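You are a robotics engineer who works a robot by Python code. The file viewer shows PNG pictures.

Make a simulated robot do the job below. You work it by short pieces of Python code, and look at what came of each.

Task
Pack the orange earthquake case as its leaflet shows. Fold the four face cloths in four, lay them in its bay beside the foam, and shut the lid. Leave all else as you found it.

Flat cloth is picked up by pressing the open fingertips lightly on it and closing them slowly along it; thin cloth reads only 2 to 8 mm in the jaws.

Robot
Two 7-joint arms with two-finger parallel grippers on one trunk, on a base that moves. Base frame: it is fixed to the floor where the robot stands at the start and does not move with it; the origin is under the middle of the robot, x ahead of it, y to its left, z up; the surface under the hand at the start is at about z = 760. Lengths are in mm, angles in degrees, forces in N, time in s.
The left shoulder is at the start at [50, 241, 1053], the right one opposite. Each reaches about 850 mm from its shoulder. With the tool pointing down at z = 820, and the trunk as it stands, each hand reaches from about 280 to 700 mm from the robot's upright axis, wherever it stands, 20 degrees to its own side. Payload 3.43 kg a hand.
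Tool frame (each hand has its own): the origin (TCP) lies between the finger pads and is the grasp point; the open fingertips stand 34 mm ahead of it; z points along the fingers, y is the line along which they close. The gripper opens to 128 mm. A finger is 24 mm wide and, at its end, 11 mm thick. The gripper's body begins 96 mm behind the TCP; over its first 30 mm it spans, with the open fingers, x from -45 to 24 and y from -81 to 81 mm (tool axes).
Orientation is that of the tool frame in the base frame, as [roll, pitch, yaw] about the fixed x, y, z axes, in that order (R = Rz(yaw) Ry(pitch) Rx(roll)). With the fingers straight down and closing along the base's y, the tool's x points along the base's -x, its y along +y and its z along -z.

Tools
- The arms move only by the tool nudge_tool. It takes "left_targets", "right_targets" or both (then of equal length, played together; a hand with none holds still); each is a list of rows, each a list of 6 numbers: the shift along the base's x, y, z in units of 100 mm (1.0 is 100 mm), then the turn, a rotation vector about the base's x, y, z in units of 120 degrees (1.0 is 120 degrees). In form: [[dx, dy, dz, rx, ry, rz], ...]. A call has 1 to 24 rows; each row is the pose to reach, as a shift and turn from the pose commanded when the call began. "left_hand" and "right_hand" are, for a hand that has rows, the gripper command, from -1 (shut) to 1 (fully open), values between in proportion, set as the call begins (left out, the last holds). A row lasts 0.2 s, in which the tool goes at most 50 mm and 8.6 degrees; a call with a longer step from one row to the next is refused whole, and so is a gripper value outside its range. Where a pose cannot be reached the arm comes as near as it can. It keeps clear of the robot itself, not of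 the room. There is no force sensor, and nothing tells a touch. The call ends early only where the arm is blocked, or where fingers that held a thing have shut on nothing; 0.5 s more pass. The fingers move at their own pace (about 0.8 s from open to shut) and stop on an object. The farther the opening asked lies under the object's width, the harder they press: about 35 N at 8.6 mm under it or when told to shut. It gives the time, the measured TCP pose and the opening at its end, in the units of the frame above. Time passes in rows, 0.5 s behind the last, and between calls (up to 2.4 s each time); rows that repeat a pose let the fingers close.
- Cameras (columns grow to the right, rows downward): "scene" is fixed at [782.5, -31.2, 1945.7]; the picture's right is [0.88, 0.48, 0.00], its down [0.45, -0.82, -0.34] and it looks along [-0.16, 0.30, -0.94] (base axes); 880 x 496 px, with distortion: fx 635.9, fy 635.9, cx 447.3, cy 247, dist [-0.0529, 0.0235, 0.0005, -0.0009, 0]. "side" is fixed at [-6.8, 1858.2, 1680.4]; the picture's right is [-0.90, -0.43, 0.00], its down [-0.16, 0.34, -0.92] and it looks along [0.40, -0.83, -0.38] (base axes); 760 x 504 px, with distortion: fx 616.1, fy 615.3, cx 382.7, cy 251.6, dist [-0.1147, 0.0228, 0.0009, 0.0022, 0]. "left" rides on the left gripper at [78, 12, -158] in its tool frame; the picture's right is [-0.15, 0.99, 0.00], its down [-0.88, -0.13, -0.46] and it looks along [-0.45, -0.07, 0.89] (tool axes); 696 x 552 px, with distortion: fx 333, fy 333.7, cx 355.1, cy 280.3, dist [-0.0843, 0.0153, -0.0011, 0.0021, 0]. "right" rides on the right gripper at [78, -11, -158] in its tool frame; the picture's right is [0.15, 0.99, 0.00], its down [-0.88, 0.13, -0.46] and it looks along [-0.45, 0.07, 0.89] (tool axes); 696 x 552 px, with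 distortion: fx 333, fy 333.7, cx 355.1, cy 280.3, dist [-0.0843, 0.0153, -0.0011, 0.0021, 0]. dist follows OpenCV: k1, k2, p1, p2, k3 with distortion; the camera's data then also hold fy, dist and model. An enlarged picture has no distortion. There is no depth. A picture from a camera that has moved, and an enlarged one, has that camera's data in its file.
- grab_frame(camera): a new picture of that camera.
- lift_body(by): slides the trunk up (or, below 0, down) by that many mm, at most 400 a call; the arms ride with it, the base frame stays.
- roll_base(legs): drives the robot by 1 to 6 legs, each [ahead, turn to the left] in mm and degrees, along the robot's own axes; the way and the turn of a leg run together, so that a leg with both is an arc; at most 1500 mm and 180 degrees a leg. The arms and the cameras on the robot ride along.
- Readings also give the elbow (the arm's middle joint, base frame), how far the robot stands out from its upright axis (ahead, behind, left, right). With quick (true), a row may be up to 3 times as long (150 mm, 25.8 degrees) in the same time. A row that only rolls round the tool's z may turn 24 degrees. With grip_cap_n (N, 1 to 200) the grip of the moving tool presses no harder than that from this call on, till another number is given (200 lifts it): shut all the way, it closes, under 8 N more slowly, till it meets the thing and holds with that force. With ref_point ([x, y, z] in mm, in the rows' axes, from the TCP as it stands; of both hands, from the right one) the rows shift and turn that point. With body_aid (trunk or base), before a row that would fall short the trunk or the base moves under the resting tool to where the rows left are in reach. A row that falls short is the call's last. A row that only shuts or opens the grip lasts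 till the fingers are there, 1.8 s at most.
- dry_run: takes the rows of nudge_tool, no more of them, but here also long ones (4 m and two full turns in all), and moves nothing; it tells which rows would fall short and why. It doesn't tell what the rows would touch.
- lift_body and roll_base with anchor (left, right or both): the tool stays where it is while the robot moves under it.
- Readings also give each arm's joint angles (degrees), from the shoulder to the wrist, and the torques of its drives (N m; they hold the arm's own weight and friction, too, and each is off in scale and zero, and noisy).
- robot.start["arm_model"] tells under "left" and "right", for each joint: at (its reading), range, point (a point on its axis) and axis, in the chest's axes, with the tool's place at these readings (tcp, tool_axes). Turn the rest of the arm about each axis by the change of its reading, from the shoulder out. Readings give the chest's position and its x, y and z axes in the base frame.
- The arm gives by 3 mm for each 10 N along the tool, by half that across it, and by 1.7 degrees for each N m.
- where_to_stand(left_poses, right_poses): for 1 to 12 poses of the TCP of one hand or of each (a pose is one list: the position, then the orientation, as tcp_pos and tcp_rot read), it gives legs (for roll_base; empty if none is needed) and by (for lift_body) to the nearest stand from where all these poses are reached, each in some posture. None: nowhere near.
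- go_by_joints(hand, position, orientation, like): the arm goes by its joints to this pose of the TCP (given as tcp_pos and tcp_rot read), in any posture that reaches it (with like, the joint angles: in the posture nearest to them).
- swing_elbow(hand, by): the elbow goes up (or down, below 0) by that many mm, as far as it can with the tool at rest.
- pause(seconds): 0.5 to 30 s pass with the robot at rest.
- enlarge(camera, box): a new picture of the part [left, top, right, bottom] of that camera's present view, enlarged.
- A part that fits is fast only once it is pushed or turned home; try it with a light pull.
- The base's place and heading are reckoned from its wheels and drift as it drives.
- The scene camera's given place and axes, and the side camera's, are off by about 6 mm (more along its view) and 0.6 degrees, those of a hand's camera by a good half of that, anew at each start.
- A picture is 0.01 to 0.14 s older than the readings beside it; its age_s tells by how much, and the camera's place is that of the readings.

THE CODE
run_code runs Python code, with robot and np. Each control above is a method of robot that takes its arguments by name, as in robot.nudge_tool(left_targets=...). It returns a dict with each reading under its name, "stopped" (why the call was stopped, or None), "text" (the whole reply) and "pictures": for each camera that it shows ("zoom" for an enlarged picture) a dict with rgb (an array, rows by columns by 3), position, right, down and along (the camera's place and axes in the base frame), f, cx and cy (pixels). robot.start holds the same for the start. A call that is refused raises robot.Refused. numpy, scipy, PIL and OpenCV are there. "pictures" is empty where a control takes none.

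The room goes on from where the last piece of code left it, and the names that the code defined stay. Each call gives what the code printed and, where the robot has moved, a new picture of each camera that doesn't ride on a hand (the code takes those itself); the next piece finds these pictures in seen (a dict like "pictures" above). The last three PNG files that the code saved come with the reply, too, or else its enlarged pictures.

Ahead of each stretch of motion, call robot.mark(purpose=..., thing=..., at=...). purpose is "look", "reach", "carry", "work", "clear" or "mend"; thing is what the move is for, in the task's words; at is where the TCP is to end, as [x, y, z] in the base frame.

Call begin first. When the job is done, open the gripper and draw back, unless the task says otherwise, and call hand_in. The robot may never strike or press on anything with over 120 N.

Request:
begin()

```text
The code runs in /workdir/runs/start0.
time_s: 0.0
left_tcp_pos: [318.2, 193.4, 1193.6]
left_tcp_rot: [-179.9, -0.1, 179.9]
left_grip_width: 128.0
left_joint angles: [155.0, 36.4, -105.4, 88.5, 142.8, -115.2, 57.1]
left_joint torques: [7.62, -3.47, 3.4, -3.67, 0.05, 0.0, -0.03]
left_elbow: [165.0, 410.0, 1287.0]
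right_tcp_pos: [428.3, -103.6, 1219.7]
right_tcp_rot: [179.9, 0.1, -179.9]
right_grip_width: 128.0
right_joint angles: [148.8, 7.8, -118.7, 50.4, -34.3, 115.1, -139.9]
right_joint torques: [14.86, -0.05, 3.2, -3.97, -0.12, -0.06, -0.06]
right_elbow: [219.0, -266.0, 1313.0]
trunk travel left (down, up): [-224.0, 177.0]
robot x, y, heading: [-1.7, 3.2, 0.0]
stands out: [480.0, 280.0, 480.0, 340.0]
chest position: [0.0, -0.0, 1053.1]
chest axes: [[1.0, 0.0, 0.0], [0.0, 1.0, 0.0], [0.0, 0.0, 1.0]]
at 0 s; pictures: scene, side
```

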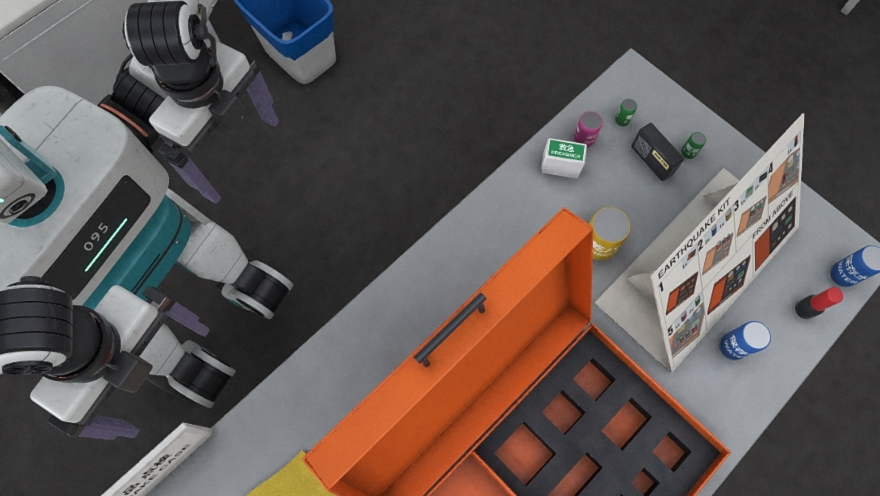

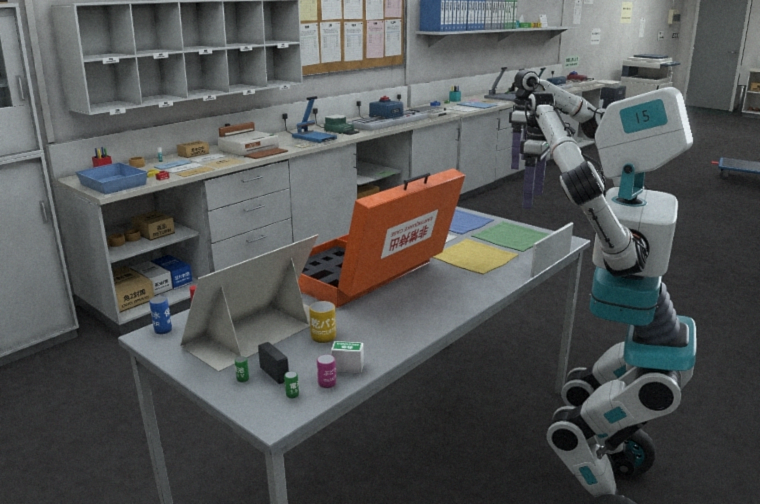

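```python
import json, numpy as np
from PIL import Image
print(robot.start.keys())
for k,v in robot.start.items():
    if k not in ('pictures','text'):
        print(k, v)
print(robot.start['text'])
for k,v in robot.start['pictures'].items():
    print(k, {a:(b if a!='rgb' else b.shape) for a,b in v.items()})
r=robot.enlarge(camera='scene', box=[630,100,830,380])
Image.fromarray(r['pictures']['zoom']['rgb']).save('z1.png')
print({a:(b if a!='rgb' else b.shape) for a,b in r['pictures']['zoom'].items()})
for c in ['left','right']:
    r=robot.grab_frame(camera=c)
    Image.fromarray(r['pictures'][c]['rgb']).save(c+'.png')
    print({a:(b if a!='rgb' else b.shape) for a,b in r['pictures'][c].items()})
```

```text
dict_keys(['stopped', 'text', 'time_s', 'left_tcp_pos', 'left_tcp_rot', 'left_grip_width', 'left_joint angles', 'left_joint torques', 'left_elbow', 'right_tcp_pos', 'right_tcp_rot', 'right_grip_width', 'right_joint angles', 'right_joint torques', 'right_elbow', 'trunk travel left (down, up)', 'robot x, y, heading', 'stands out', 'chest position', 'chest axes', 'pictures', 'arm_model'])
stopped None
time_s 0.0
left_tcp_pos [318.2, 193.4, 1193.6]
left_tcp_rot [-179.9, -0.1, 179.9]
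left_grip_width 128.0
left_joint angles [155.0, 36.4, -105.4, 88.5, 142.8, -115.2, 57.1]
left_joint torques [7.62, -3.47, 3.4, -3.67, 0.05, 0.0, -0.03]
left_elbow [165.0, 410.0, 1287.0]
right_tcp_pos [428.3, -103.6, 1219.7]
right_tcp_rot [179.9, 0.1, -179.9]
right_grip_width 128.0
right_joint angles [148.8, 7.8, -118.7, 50.4, -34.3, 115.1, -139.9]
right_joint torques [14.86, -0.05, 3.2, -3.97, -0.12, -0.06, -0.06]
right_elbow [219.0, -266.0, 1313.0]
trunk travel left (down, up) [-224.0, 177.0]
robot x, y, heading [-1.7, 3.2, 0.0]
stands out [480.0, 280.0, 480.0, 340.0]
chest position [0.0, -0.0, 1053.1]
chest axes [[1.0, 0.0, 0.0], [0.0, 1.0, 0.0], [0.0, 0.0, 1.0]]
arm_model {'left': {'at': [155.05, 36.43, -105.37, 88.51, 142.77, -115.16, 57.14], 'range': [[-66.0, 170.0], [-23.0, 147.0], [-147.0, 147.0], [2.0, 144.0], [-164.0, 164.0], [-115.0, 115.0], [-172.0, 172.0]], 'point': [[50.0, 176.7, 0.0], [50.0, 241.1, 0.0], [81.6, 296.4, 67.8], [164.9, 409.7, 234.3], [218.5, 349.0, 289.6], [318.5, 194.0, 376.5], [318.4, 193.8, 321.5]], 'axis': [[0.0, -1.0, 0.0], [-0.9067, 0.0, 0.4218], [-0.3394, -0.5938, -0.7295], [0.8079, 0.2132, -0.5494], [-0.4905, 0.7601, -0.4263], [-0.8409, -0.5412, 0.0026], [0.0015, 0.0024, 1.0]], 'slides': [False, False, False, False, False, False, False], 'tcp': [318.2, 193.4, 140.5], 'tool_axes': [[-1.0, 0.0017, 0.0015], [0.0017, 1.0, -0.0024], [-0.0015, -0.0024, -1.0]]}, 'right': {'at': [148.76, 7.82, -118.65, 50.41, -34.34, 115.11, -139.88], 'range': [[-66.0, 170.0], [-23.0, 147.0], [-147.0, 147.0], [2.0, 144.0], [-164.0, 164.0], [-115.0, 115.0], [-172.0, 172.0]], 'point': [[50.0, -176.8, 0.0], [50.0, -241.2, 0.0], [97.8, -253.8, 78.8], [218.7, -265.9, 259.6], [287.0, -223.1, 315.6], [428.0, -104.2, 402.6], [428.0, -104.0, 347.6]], 'axis': [[0.0, -1.0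, 0.0], [0.855, 0.0, -0.5186], [0.5138, -0.1361, 0.847], [-0.7165, 0.475, 0.5109], [0.6911, 0.5832, 0.4269], [-0.6453, 0.764, 0.0009], [0.0015, 0.0025, -1.0]], 'slides': [False, False, False, False, False, False, False], 'tcp': [428.3, -103.6, 166.6], 'tool_axes': [[-1.0, -0.0011, -0.0015], [-0.0011, 1.0, 0.0025], [0.0015, 0.0025, -1.0]]}}
time_s: 0.0
left_tcp_pos: [318.2, 193.4, 1193.6]
left_tcp_rot: [-179.9, -0.1, 179.9]
left_grip_width: 128.0
left_joint angles: [155.0, 36.4, -105.4, 88.5, 142.8, -115.2, 57.1]
left_joint torques: [7.62, -3.47, 3.4, -3.67, 0.05, 0.0, -0.03]
left_elbow: [165.0, 410.0, 1287.0]
right_tcp_pos: [428.3, -103.6, 1219.7]
right_tcp_rot: [179.9, 0.1, -179.9]
right_grip_width: 128.0
right_joint angles: [148.8, 7.8, -118.7, 50.4, -34.3, 115.1, -139.9]
right_joint torques: [14.86, -0.05, 3.2, -3.97, -0.12, -0.06, -0.06]
right_elbow: [219.0, -266.0, 1313.0]
trunk travel left (down, up): [-224.0, 177.0]
robot x, y, heading: [-1.7, 3.2, 0.0]
stands out: [480.0, 280.0, 480.0, 340.0]
chest position: [0.0, -0.0, 1053.1]
chest axes: [[1.0, 0.0, 0.0], [0.0, 1.0, 0.0], [0.0, 0.0, 1.0]]
scene {'position': array([ 782.5,  -31.2, 1945.7]), 'right': array([0.8763, 0.4817, 0.    ]), 'down': array([ 0.4533, -0.8246, -0.3385]), 'along': array([-0.1631,  0.2966, -0.941 ]), 'f': 635.9, 'cx': 447.3, 'cy': 247.0, 'fy': 635.9, 'dist': array([-0.0529,  0.0235,  0.0005, -0.0009,  0.    ]), 'model': 'radial', 'age_s': 0.046, 'rgb': (496, 880, 3)}
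right {'position': array([ 350.7, -115.5, 1378.4]), 'right': array([-0.1483,  0.989 ,  0.003 ]), 'down': array([0.8795, 0.1305, 0.4578]), 'along': array([ 0.4523,  0.0706, -0.8891]), 'f': 333.0, 'cx': 355.1, 'cy': 280.3, 'fy': 333.7, 'dist': array([-0.0843,  0.0153, -0.0011,  0.0021,  0.    ]), 'model': 'radial', 'age_s': 0.03, 'rgb': (552, 696, 3)}
left {'position': array([ 241.5,  205.1, 1352.5]), 'right': array([ 0.1471,  0.9891, -0.0019]), 'down': array([ 0.8809, -0.1302,  0.455 ]), 'along': array([ 0.4497, -0.0686, -0.8906]), 'f': 333.0, 'cx': 355.1, 'cy': 280.3, 'fy': 333.7, 'dist': array([-0.0843,  0.0153, -0.0011,  0.0021,  0.    ]), 'model': 'radial', 'age_s': 0.031, 'rgb': (552, 696, 3)}
side {'position': array([  -6.8, 1858.2, 1680.4]), 'right': array([-0.9028, -0.43  ,  0.    ]), 'down': array([-0.1638,  0.3439, -0.9246]), 'along': array([ 0.3976, -0.8347, -0.381 ]), 'f': 616.1, 'cx': 382.7, 'cy': 251.6, 'fy': 615.3, 'dist': array([-0.1147,  0.0228,  0.0009,  0.0022,  0.    ]), 'model': 'radial', 'age_s': 0.018, 'rgb': (504, 760, 3)}
{'position': array([ 782.5,  -31.2, 1945.7]), 'right': array([0.8763, 0.4817, 0.    ]), 'down': array([ 0.4533, -0.8246, -0.3385]), 'along': array([-0.1631,  0.2966, -0.941 ]), 'f': 1107.7, 'cx': 81.0, 'cy': 261.4, 'age_s': 0.046, 'rgb': (497, 880, 3)}
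{'position': array([ 241.5,  205.1, 1352.5]), 'right': array([ 0.1471,  0.9891, -0.0019]), 'down': array([ 0.8809, -0.1302,  0.455 ]), 'along': array([ 0.4497, -0.0686, -0.8906]), 'f': 333.0, 'cx': 355.1, 'cy': 280.3, 'fy': 333.7, 'dist': array([-0.0843,  0.0153, -0.0011,  0.0021,  0.    ]), 'model': 'radial', 'age_s': 0.031, 'rgb': (552, 696, 3)}
{'position': array([ 350.7, -115.5, 1378.4]), 'right': array([-0.1483,  0.989 ,  0.003 ]), 'down': array([0.8795, 0.1305, 0.4578]), 'along': array([ 0.4523,  0.0706, -0.8891]), 'f': 333.0, 'cx': 355.1, 'cy': 280.3, 'fy': 333.7, 'dist': array([-0.0843,  0.0153, -0.0011,  0.0021,  0.    ]), 'model': 'radial', 'age_s': 0.03, 'rgb': (552, 696, 3)}
at 0 s; pictures: z1.png, left.png, right.png
```

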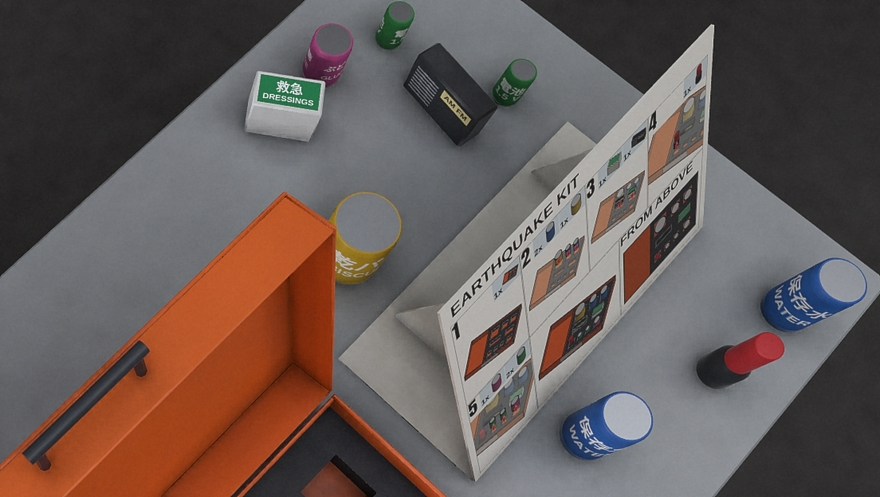

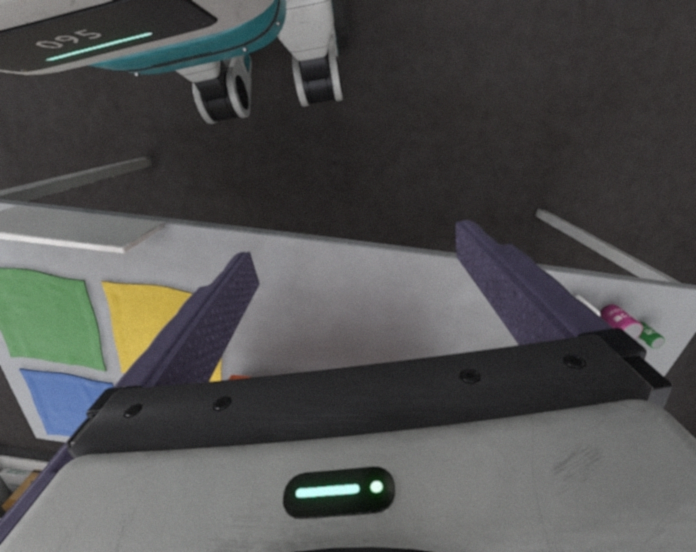

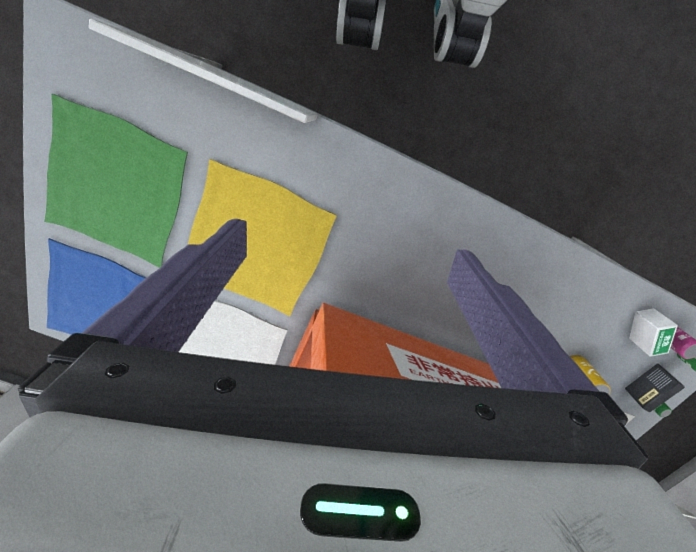

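```python
import cv2
Z={}
def zoom(cam,box,name):
    r=robot.enlarge(camera=cam, box=box)
    p=r['pictures']['zoom']; Z[name]=p
    Image.fromarray(p['rgb']).save(name+'.png')
    return p
zoom('scene',[640,240,790,380],'za')
zoom('scene',[690,105,840,245],'zb')
zoom('scene',[660,190,810,310],'zc')
for k in Z: print(k,{a:(b if a!='rgb' else b.shape) for a,b in Z[k].items()})
```

```text
za {'position': array([ 782.5,  -31.2, 1945.7]), 'right': array([0.8763, 0.4817, 0.    ]), 'down': array([ 0.4533, -0.8246, -0.3385]), 'along': array([-0.1631,  0.2966, -0.941 ]), 'f': 2222.3, 'cx': -507.7, 'cy': 25.2, 'age_s': 0.046, 'rgb': (497, 880, 3)}
zb {'position': array([ 782.5,  -31.2, 1945.7]), 'right': array([0.8763, 0.4817, 0.    ]), 'down': array([ 0.4533, -0.8246, -0.3385]), 'along': array([-0.1631,  0.2966, -0.941 ]), 'f': 2210.8, 'cx': -682.8, 'cy': 504.5, 'age_s': 0.046, 'rgb': (497, 880, 3)}
zc {'position': array([ 782.5,  -31.2, 1945.7]), 'right': array([0.8763, 0.4817, 0.    ]), 'down': array([ 0.4533, -0.8246, -0.3385]), 'along': array([-0.1631,  0.2966, -0.941 ]), 'f': 2591.5, 'cx': -748.4, 'cy': 236.6, 'age_s': 0.046, 'rgb': (497, 880, 3)}
at 0 s; pictures: za.png, zb.png, zc.png
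```

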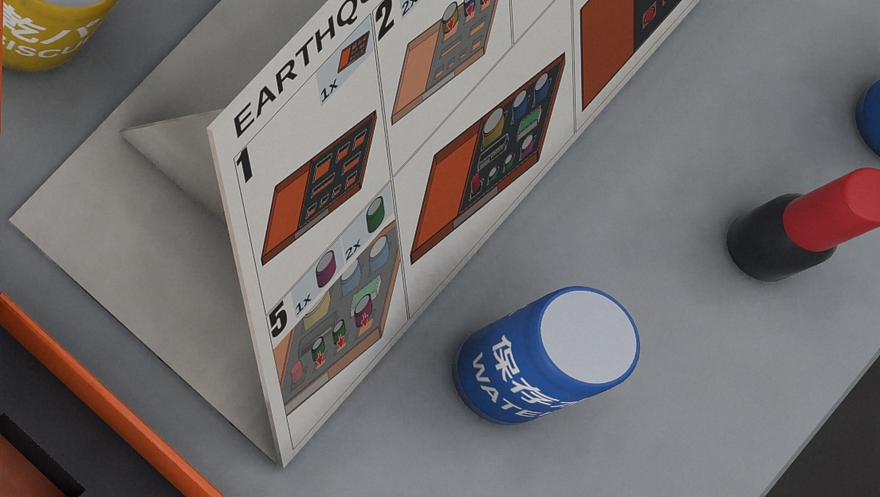

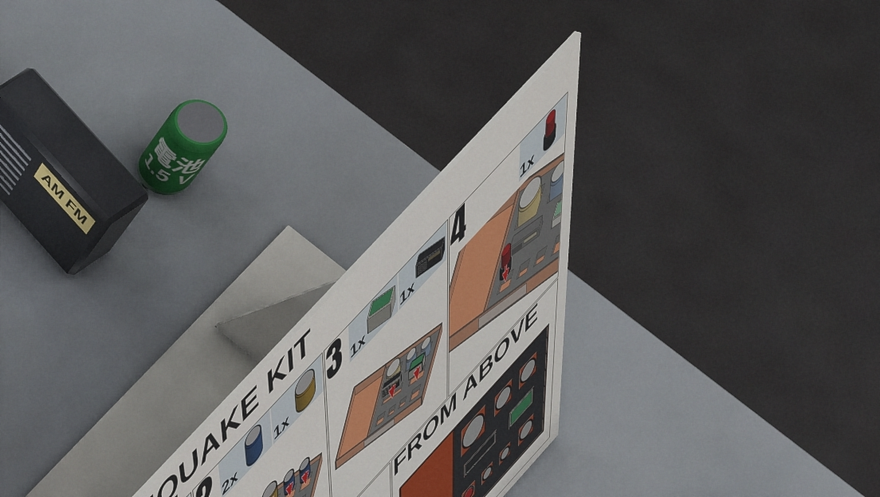

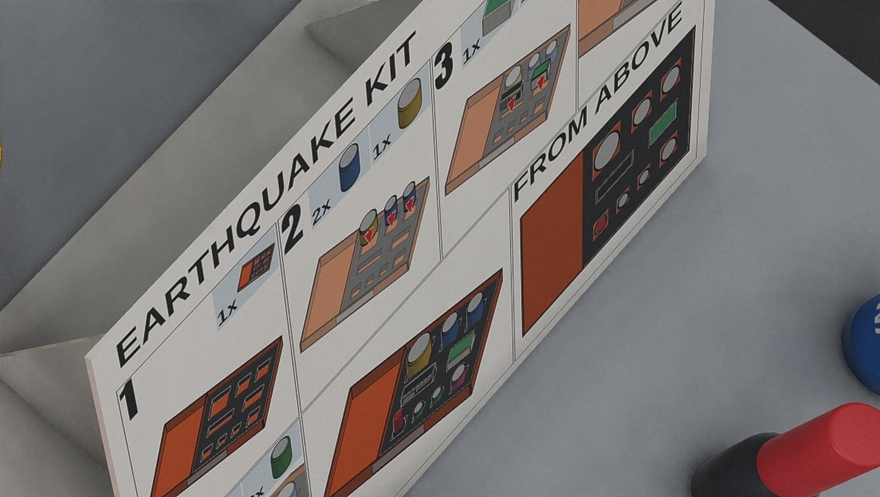

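```python
def camK(p):
    return p['f'], p.get('fy',p['f']), p['cx'], p['cy'], np.array(p['dist'] if 'dist' in p else [0,0,0,0,0.],float)
def camR(p):
    R=np.array([p['right'],p['down'],p['along']],float)
    u,s,vt=np.linalg.svd(R); return u@vt
def proj(p,P):
    P=np.asarray(P,float); sh=P.shape[:-1]
    Q=(P.reshape(-1,3)-p['position'])@camR(p).T
    fx,fy,cx,cy,d=camK(p)
    x=Q[:,0]/Q[:,2]; y=Q[:,1]/Q[:,2]; r2=x*x+y*y
    k=1+d[0]*r2+d[1]*r2**2+d[4]*r2**3
    xd=x*k+2*d[2]*x*y+d[3]*(r2+2*x*x); yd=y*k+d[2]*(r2+2*y*y)+2*d[3]*x*y
    uv=np.stack([fx*xd+cx,fy*yd+cy],-1)
    uv[Q[:,2]<=1]=-1e4
    return uv.reshape(sh+(2,))
def ray(p,uv):
    uv=np.asarray(uv,float).reshape(-1,1,2)
    fx,fy,cx,cy,d=camK(p)
    K=np.array([[fx,0,cx],[0,fy,cy],[0,0,1]])
    n=cv2.undistortPointsIter(uv,K,d,None,None,(cv2.TERM_CRITERIA_COUNT|cv2.TERM_CRITERIA_EPS,50,1e-9)).reshape(-1,2)
    D=np.c_[n,np.ones(len(n))]@camR(p)
    return D/np.linalg.norm(D,axis=1,keepdims=True)
def onz(p,uv,z):
    D=ray(p,uv); t=(z-p['position'][2])/D[:,2]
    out=p['position']+D*t[:,None]
    return out[0] if np.asarray(uv).ndim==1 else out
def tri(obs):
    A=np.zeros((3,3));b=np.zeros(3);L=[]
    for p,uv in obs:
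        d=ray(p,uv)[0];M=np.eye(3)-np.outer(d,d);A+=M;b+=M@p['position'];L.append((M,p['position']))
    X=np.linalg.solve(A,b)
    return X,[round(float(np.linalg.norm(M@(X-o))),1) for M,o in L]
def tiles(cam,box,w,h):
    out=[]
    l,t,r_,b=box
    ys=np.arange(t,b-h*0.15,h*0.85); xs=np.arange(l,r_-w*0.15,w*0.85)
    W,H={'scene':(880,496),'side':(760,504),'left':(696,552),'right':(696,552)}[cam]
    for y in ys:
        for x in xs:
            x0=min(x,W-w);y0=min(y,H-h)
            out.append(robot.enlarge(camera=cam,box=[int(x0),int(y0),int(x0+w),int(y0+h)])['pictures']['zoom'])
    return out
def warp(ps,P):
    acc=np.zeros(P.shape[:2]+(3,));wt=np.zeros(P.shape[:2])
    for p in ps:
        uv=proj(p,P).astype(np.float32);H,W=p['rgb'].shape[:2]
        w=np.clip(np.minimum(np.minimum(uv[...,0],W-1-uv[...,0]),np.minimum(uv[...,1],H-1-uv[...,1])),0,30)
        im=cv2.remap(p['rgb'],uv[...,0],uv[...,1],cv2.INTER_CUBIC)
        acc+=im*w[...,None];wt+=w
    return (acc/np.maximum(wt,1e-6)[...,None]).astype(np.uint8)
def save(im,name): Image.fromarray(np.ascontiguousarray(im)).save(name)
S0=robot.start['pictures']['scene']; D0=robot.start['pictures']['side']
LT=tiles('scene',[640,105,815,380],147,83)
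c=np.array([[651,273],[804,114],[799,226],[672,372]],float)
d=ray(S0,c)
# homography on ray directions
src=np.float32([[0,0],[1500,0],[1500,900],[0,900]])
n=(d@camR(S0).T); n=n[:,:2]/n[:,2:]
Hh=cv2.getPerspectiveTransform(src,n.astype(np.float32))
gx,gy=np.meshgrid(np.arange(-20,1520),np.arange(-20,920))
q=np.stack([gx,gy,np.ones_like(gx)],-1)@Hh.T; q=q/q[...,2:]
P=S0['position']+1000*q@camR(S0)
save(warp(LT,P),'leaf.png')
print(onz(S0,c[2:],760))
```

```text
[[1183.2423619   727.94156296  760.        ]
 [1063.8890063   327.493177    760.        ]]
at 0 s; pictures: leaf.png
```

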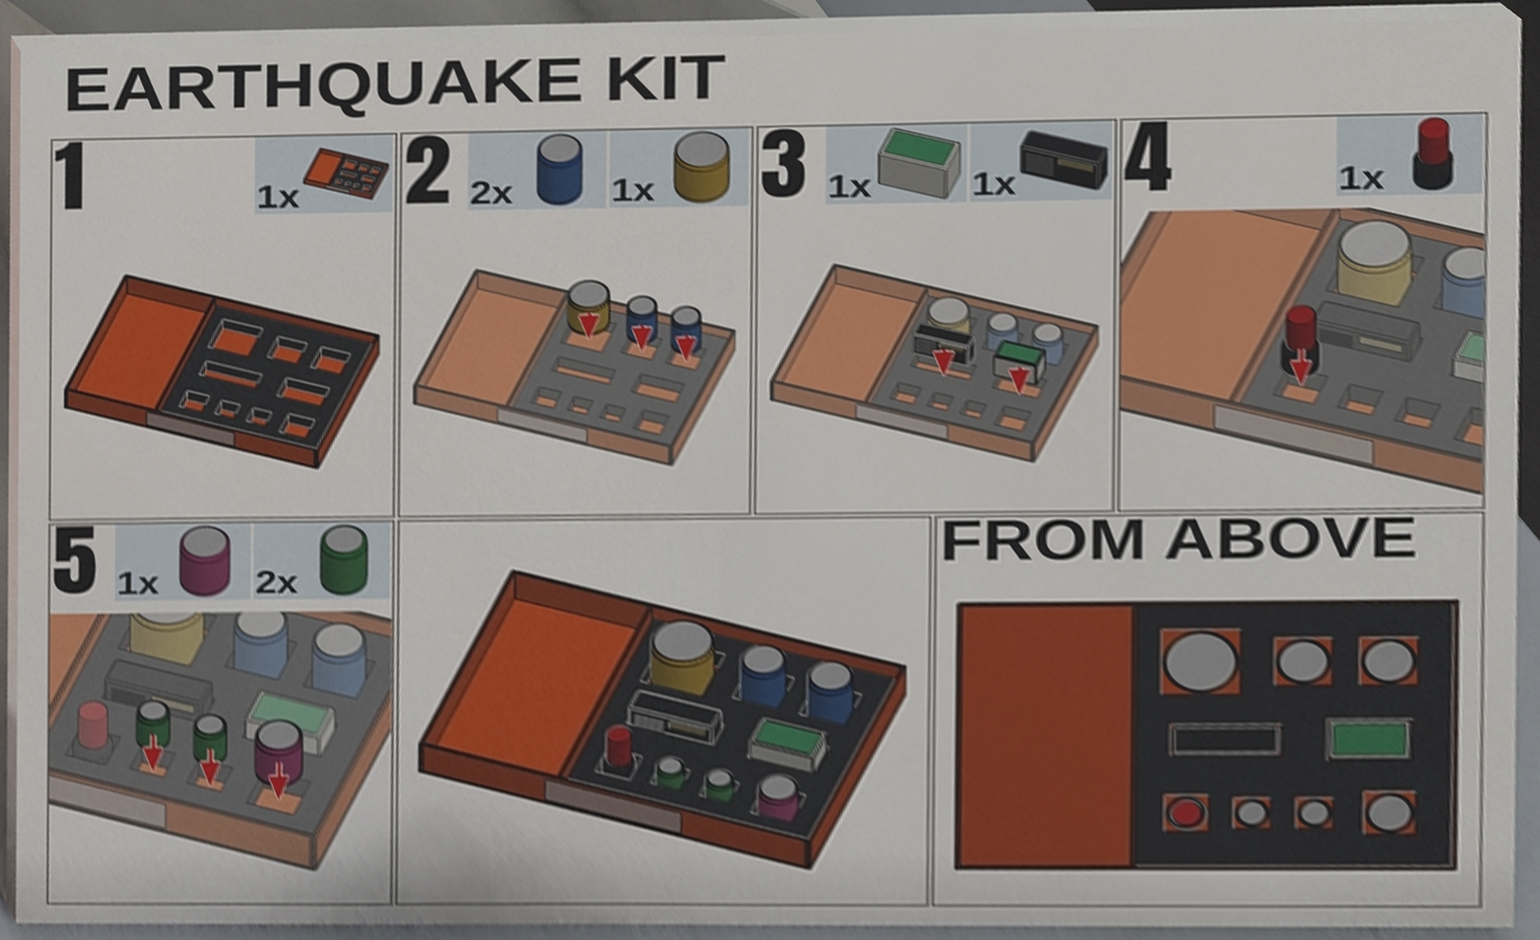

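```python
ST=tiles('scene',[0,0,880,496],220,124)
DT=tiles('side',[100,130,620,470],152,101)
print(len(ST),len(DT))
R0=robot.grab_frame(camera='right')['pictures']['right']; L0=robot.grab_frame(camera='left')['pictures']['left']
def grid(x0,x1,y0,y1,z,s=1.0):
    # picture: right = +y ; down = +x
    gy,gx=np.meshgrid(np.arange(y0,y1,s),np.arange(x0,x1,s))
    return np.stack([gx,gy,np.full_like(gx,z,dtype=float)],-1).astype(float)
def drawgrid(im,x0,x1,y0,y1,s=1.0,step=100):
    im=im.copy()
    for x in range(int(np.ceil(x0/step))*step,int(x1),step):
        v=int((x-x0)/s); cv2.line(im,(0,v),(im.shape[1],v),(255,255,0),1); cv2.putText(im,str(x),(2,v-2),0,0.45,(255,255,255),1)
    for y in range(int(np.ceil(y0/step))*step,int(y1),step):
        u=int((y-y0)/s); cv2.line(im,(u,0),(u,im.shape[0]),(255,255,0),1); cv2.putText(im,str(y),(u+2,12),0,0.45,(255,255,255),1)
    return im
b=(100,1600,-1100,1200)
P=grid(*b,760,1.5)
save(drawgrid(warp(ST,P),*b,1.5,200),'a.png')
save(drawgrid(warp(DT,P),*b,1.5,200),'b.png')
save(drawgrid(warp([R0],P),*b,1.5,200),'c.png')
```

```text
25 16
at 0 s; pictures: a.png, b.png, c.png
```

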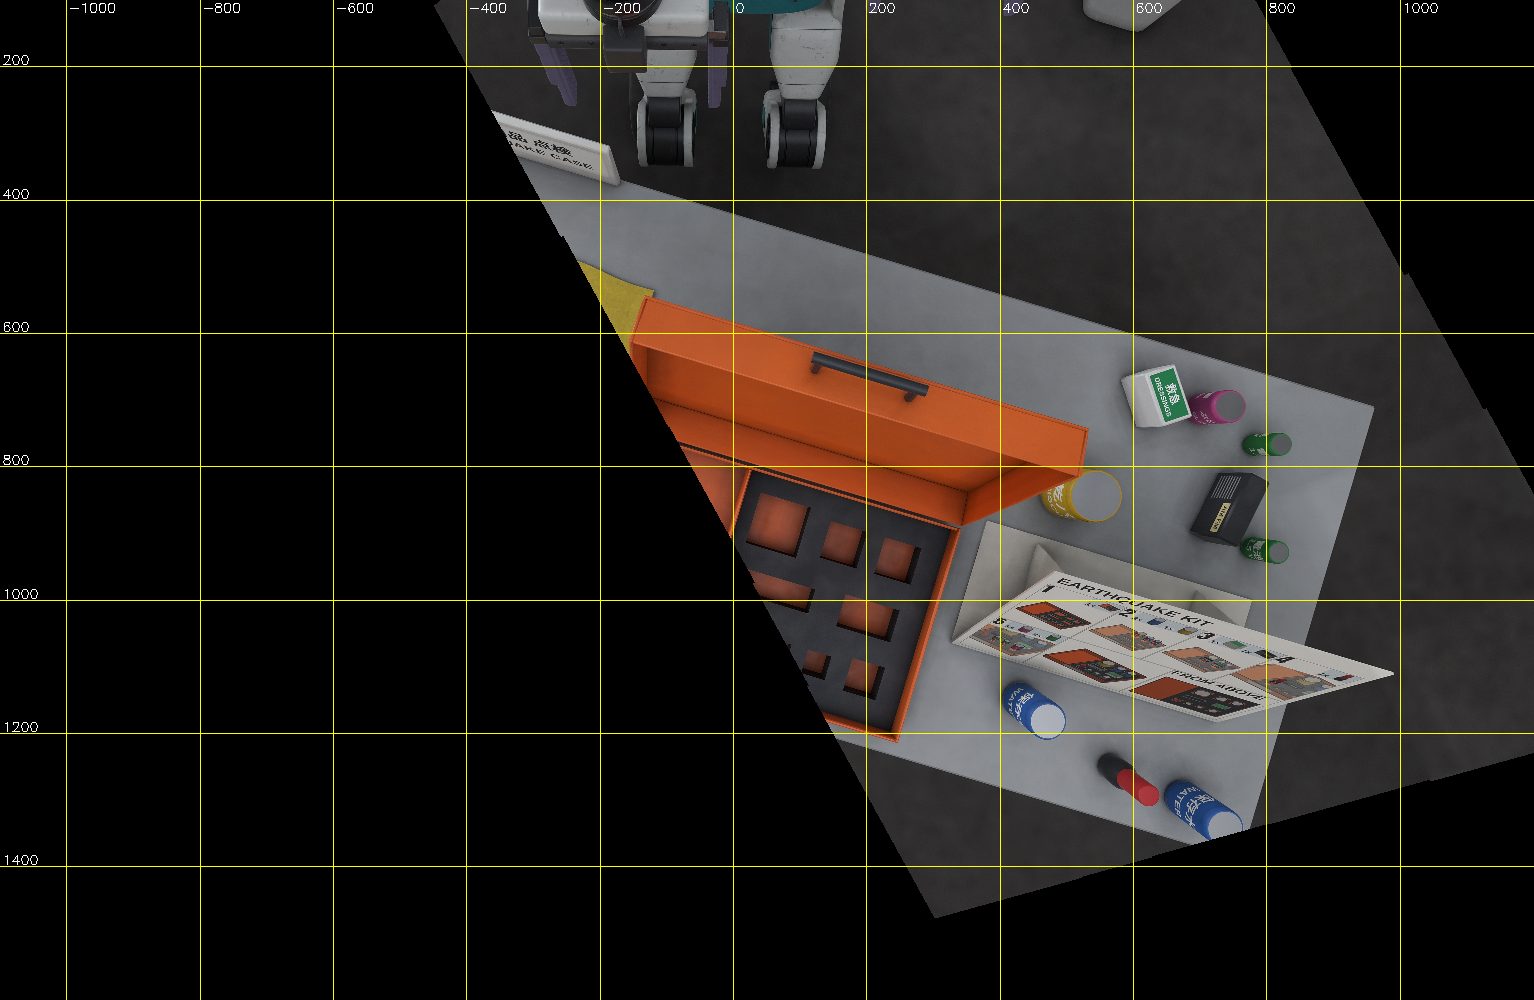

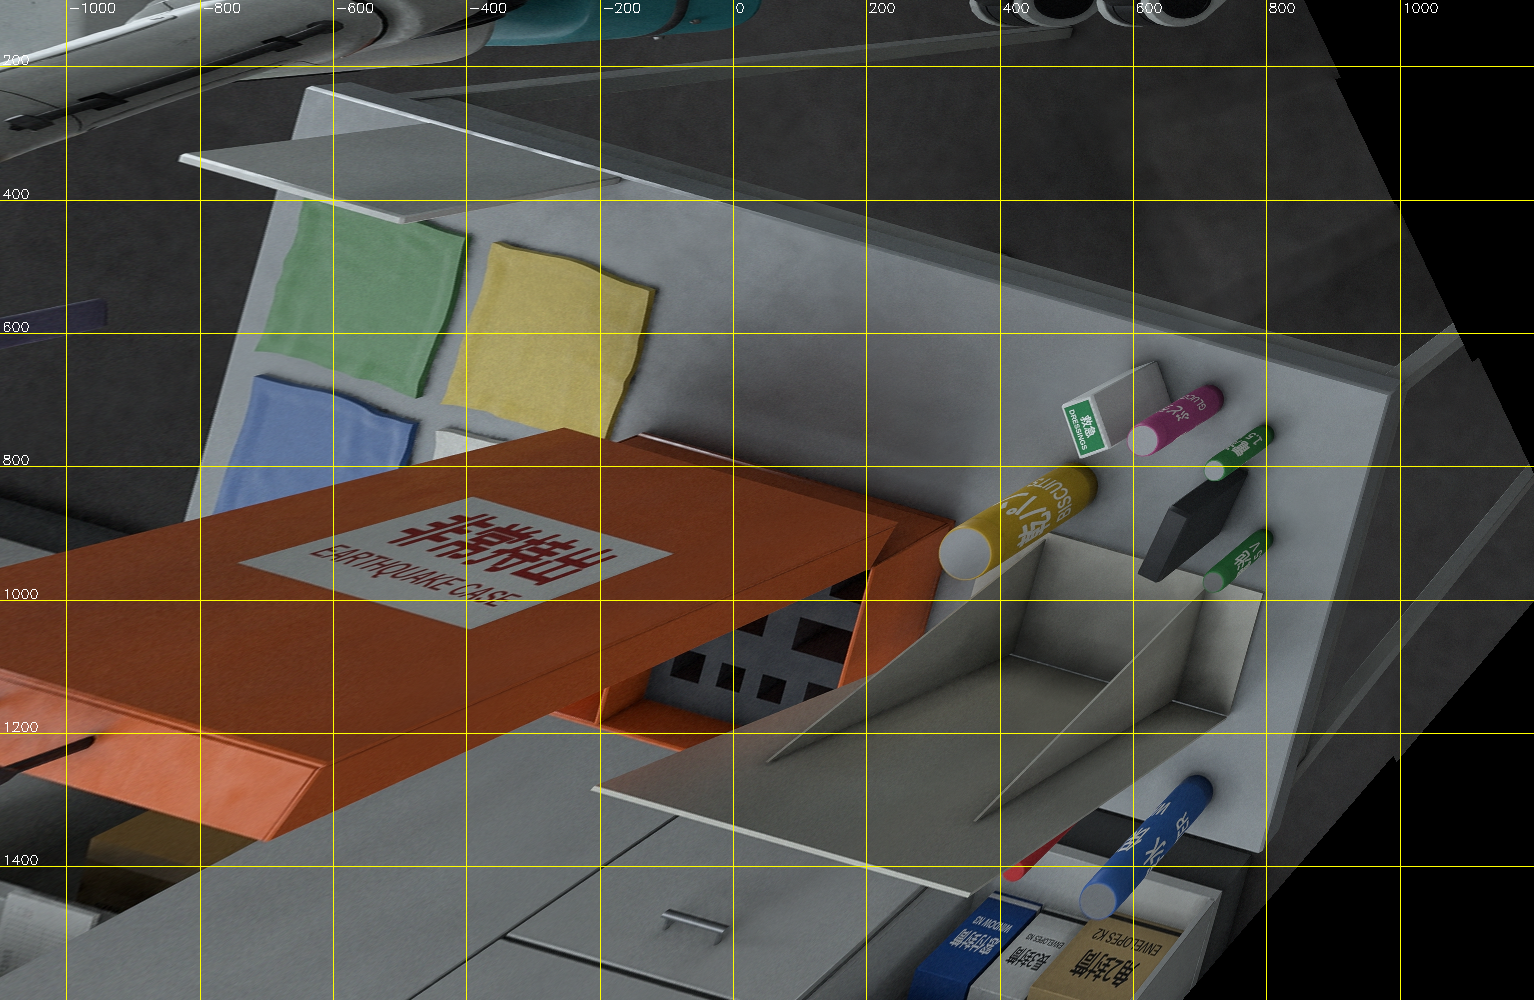

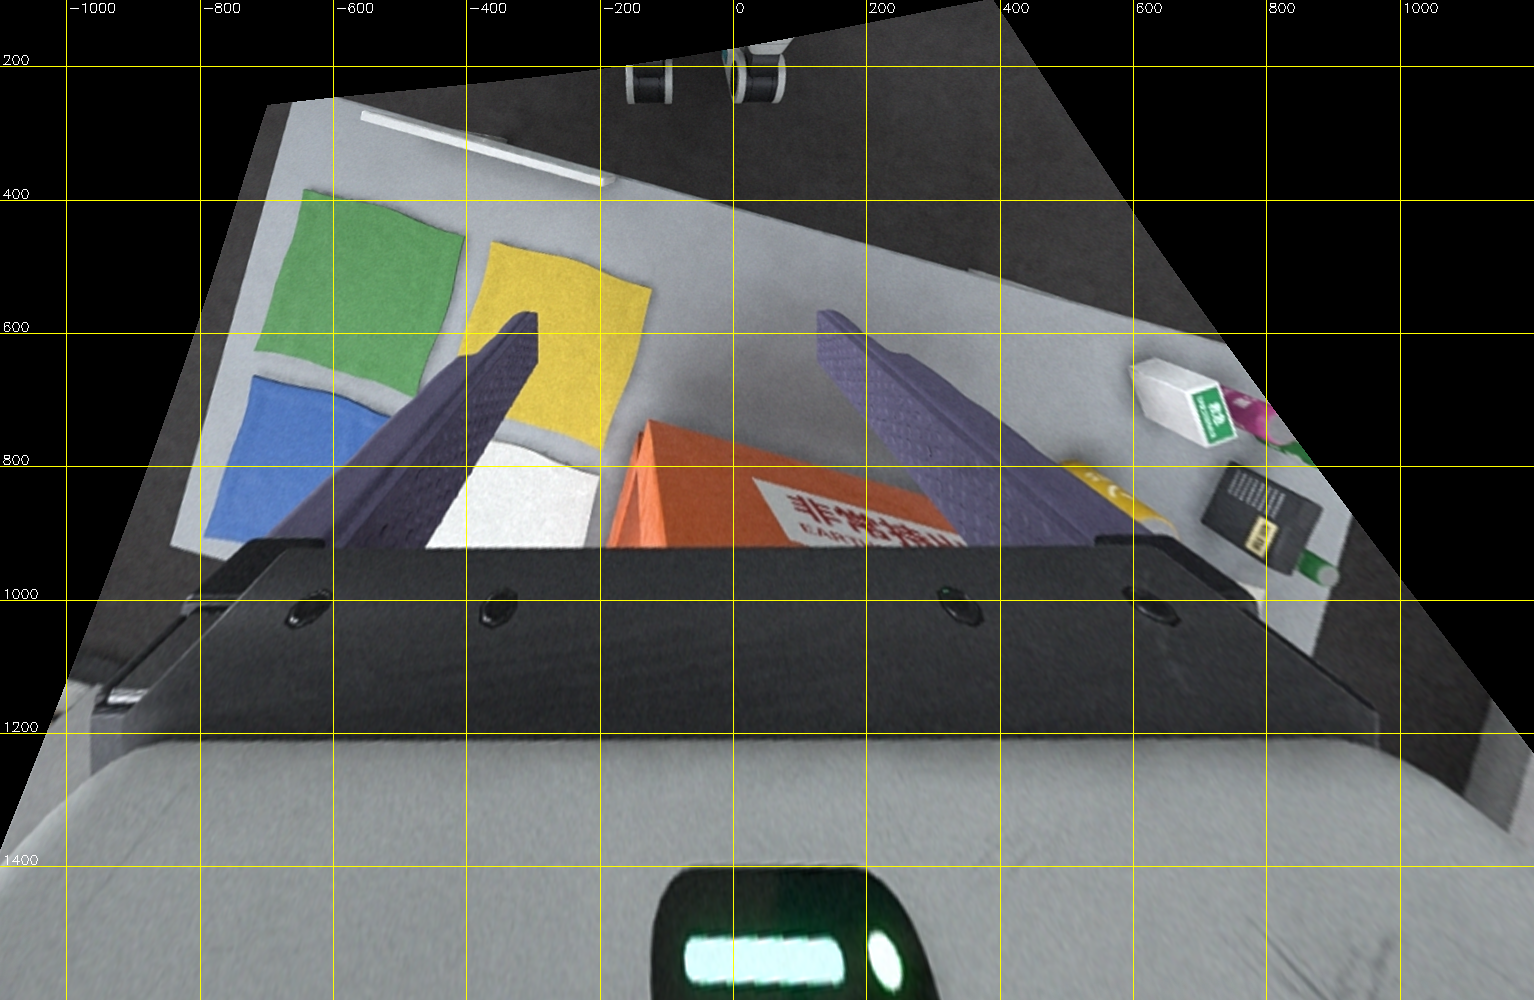

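```python
DT_all=tiles('side',[0,0,760,504],190,126)
b=(-1000,3500,-3000,2500)
P=grid(*b,0,4.0)
save(drawgrid(warp(DT_all,P),*b,4.0,500),'a.png')
save(drawgrid(warp(ST,P),*b,4.0,500),'b.png')
# big undistorted picture of the side camera
def mosaic(ps,p0,scale,W,H):
    gx,gy=np.meshgrid(np.arange(W*scale),np.arange(H*scale))
    q=np.stack([(gx/scale-p0['cx'])/p0['f'],(gy/scale-p0['cy'])/p0['f'],np.ones_like(gx,dtype=float)],-1)
    return warp(ps,p0['position']+1000*q@camR(p0))
save(mosaic(DT_all,D0,2,760,504),'c.png')
```

```text
at 0 s; pictures: a.png, b.png, c.png
```

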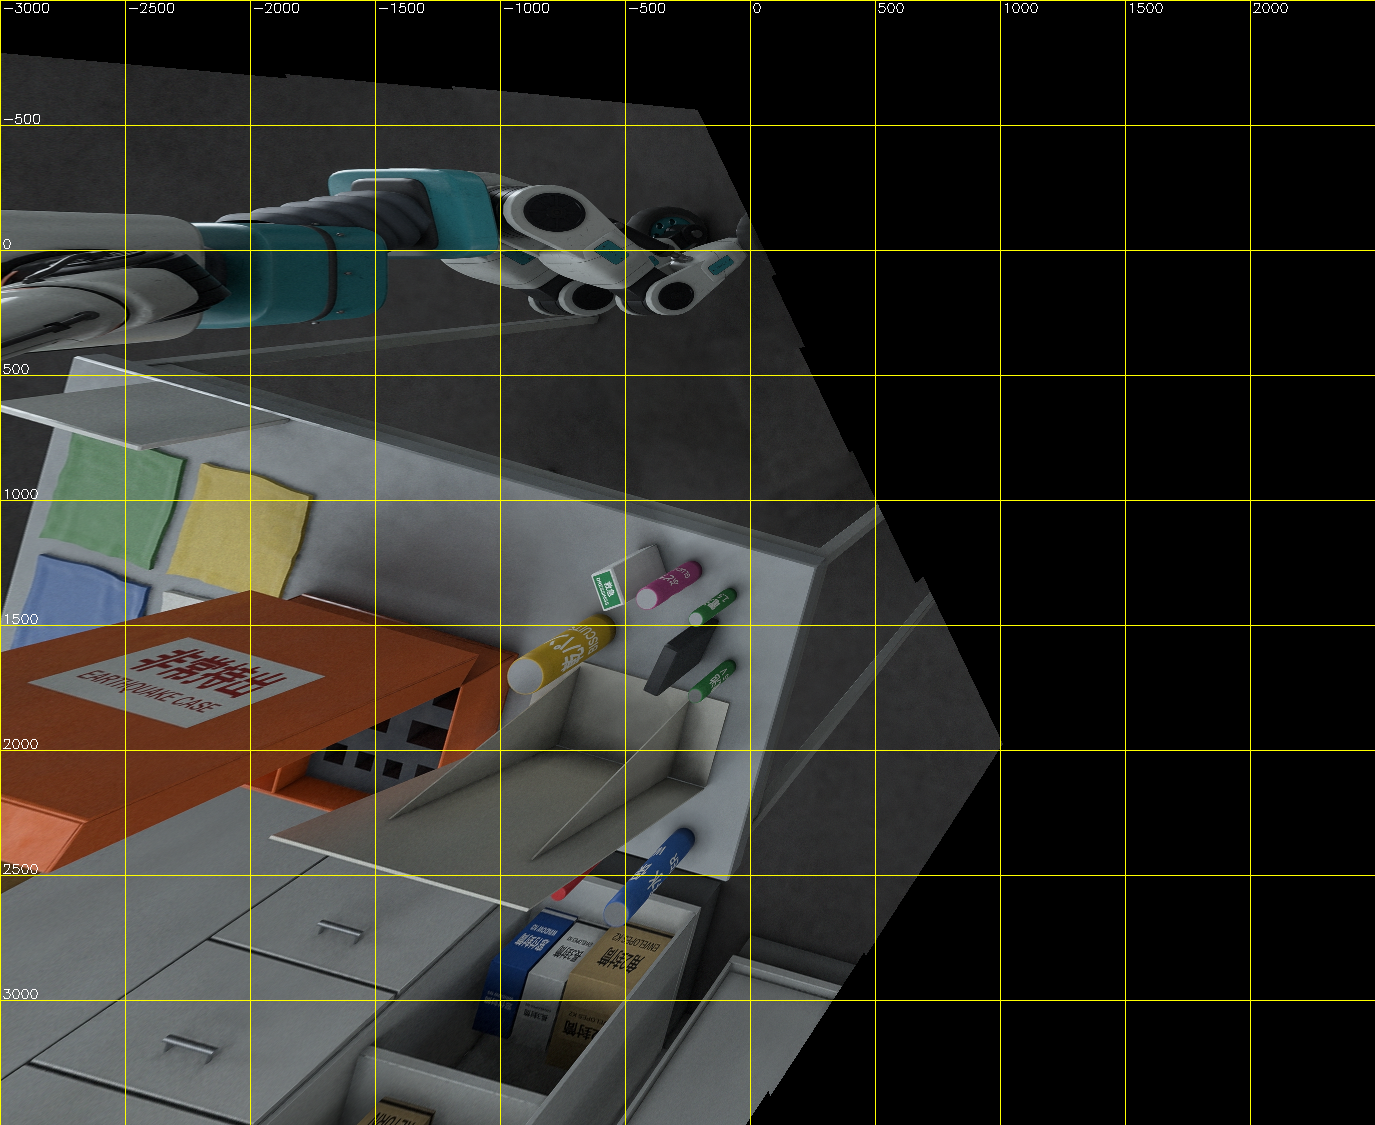

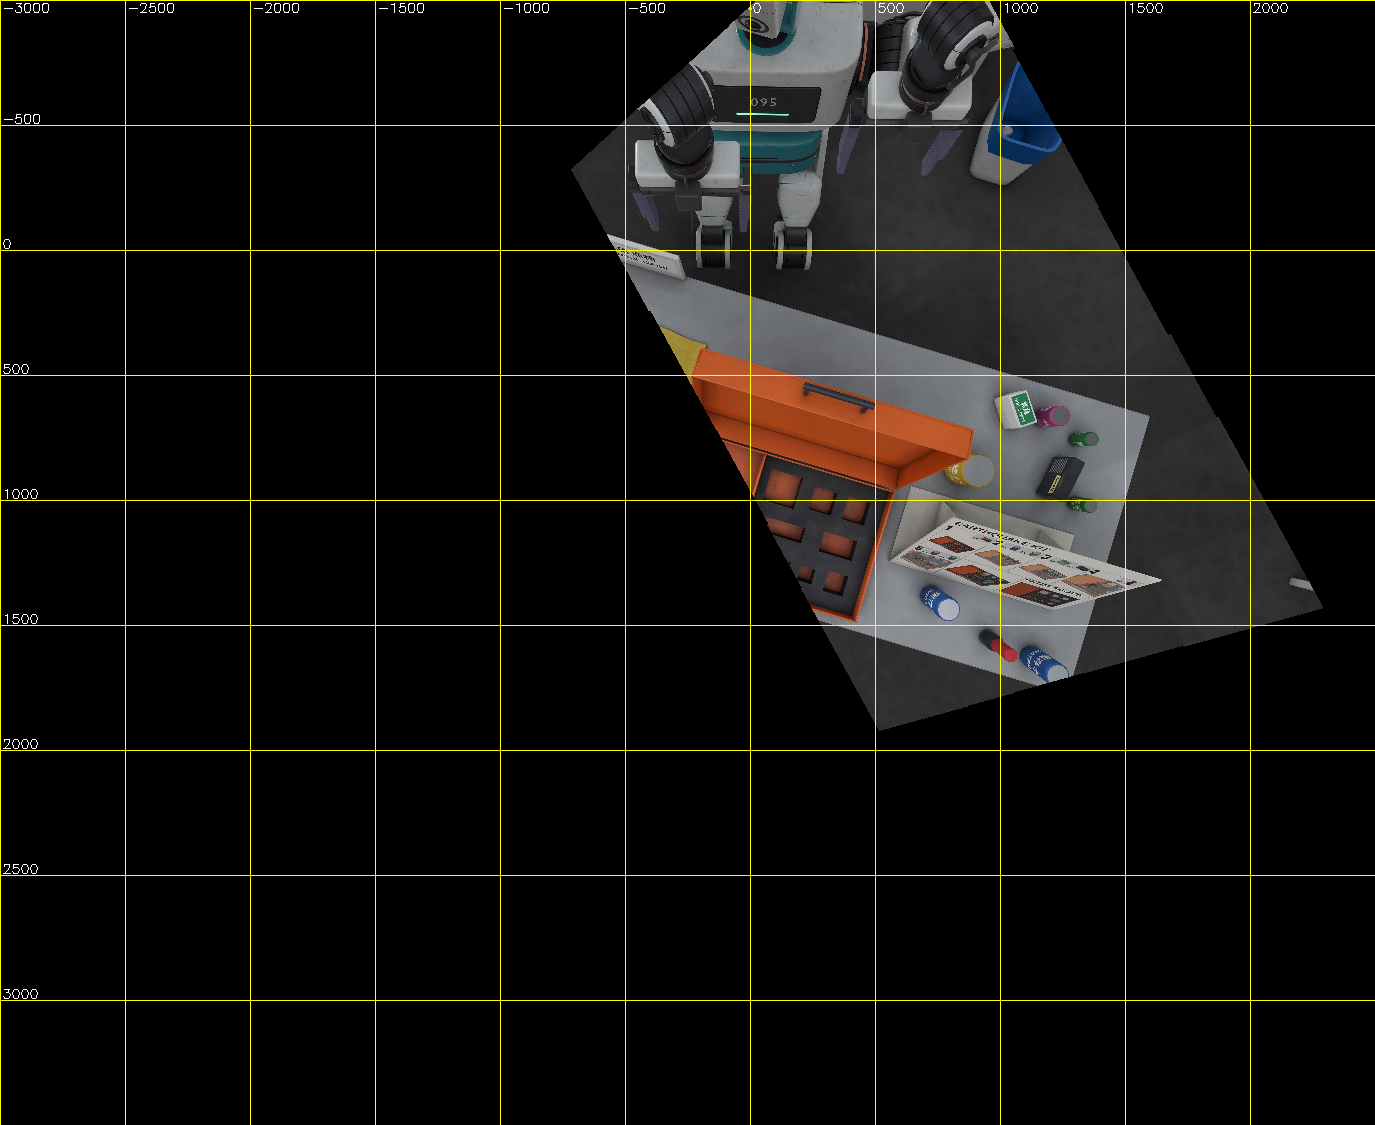

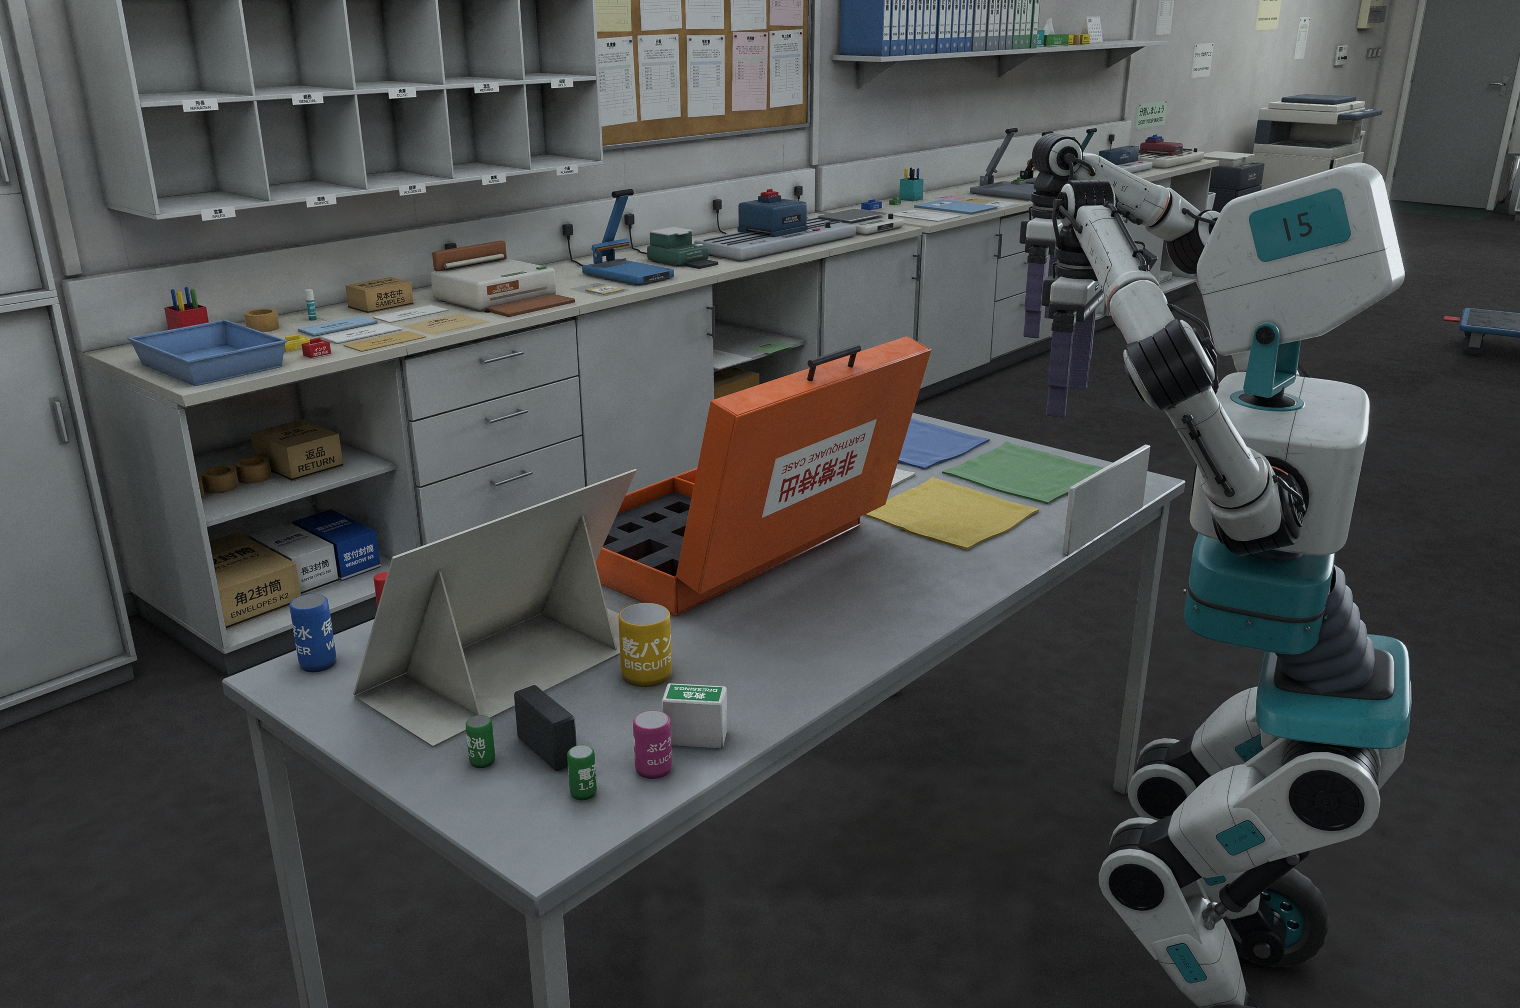

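```python
import time
def crop(ps,p0,box,scale):
    # undistorted virtual view; returns pic dict
    l,t,r_,b=box
    W=int((r_-l)*scale);H=int((b-t)*scale)
    v=dict(position=p0['position'],right=p0['right'],down=p0['down'],along=p0['along'],f=p0['f']*scale,cx=(p0['cx']-l)*scale,cy=(p0['cy']-t)*scale)
    gx,gy=np.meshgrid(np.arange(W),np.arange(H))
    q=np.stack([(gx-v['cx'])/v['f'],(gy-v['cy'])/v['f'],np.ones_like(gx,dtype=float)],-1)
    v['rgb']=warp(ps,p0['position']+1000*q@camR(p0))
    return v
def bright(im,g=1.4): return np.clip(im.astype(float)*g,0,255).astype(np.uint8)
V1=crop(ST,S0,[520,30,890,390],4); save(bright(V1['rgb']),'a.png')
V2=crop(ST,S0,[280,190,750,500],3.3); save(bright(V2['rgb']),'b.png')
V3=crop(DT,D0,[100,155,480,465],4); save(bright(V3['rgb']),'c.png')
```

```text
at 0 s; pictures: a.png, b.png, c.png
```

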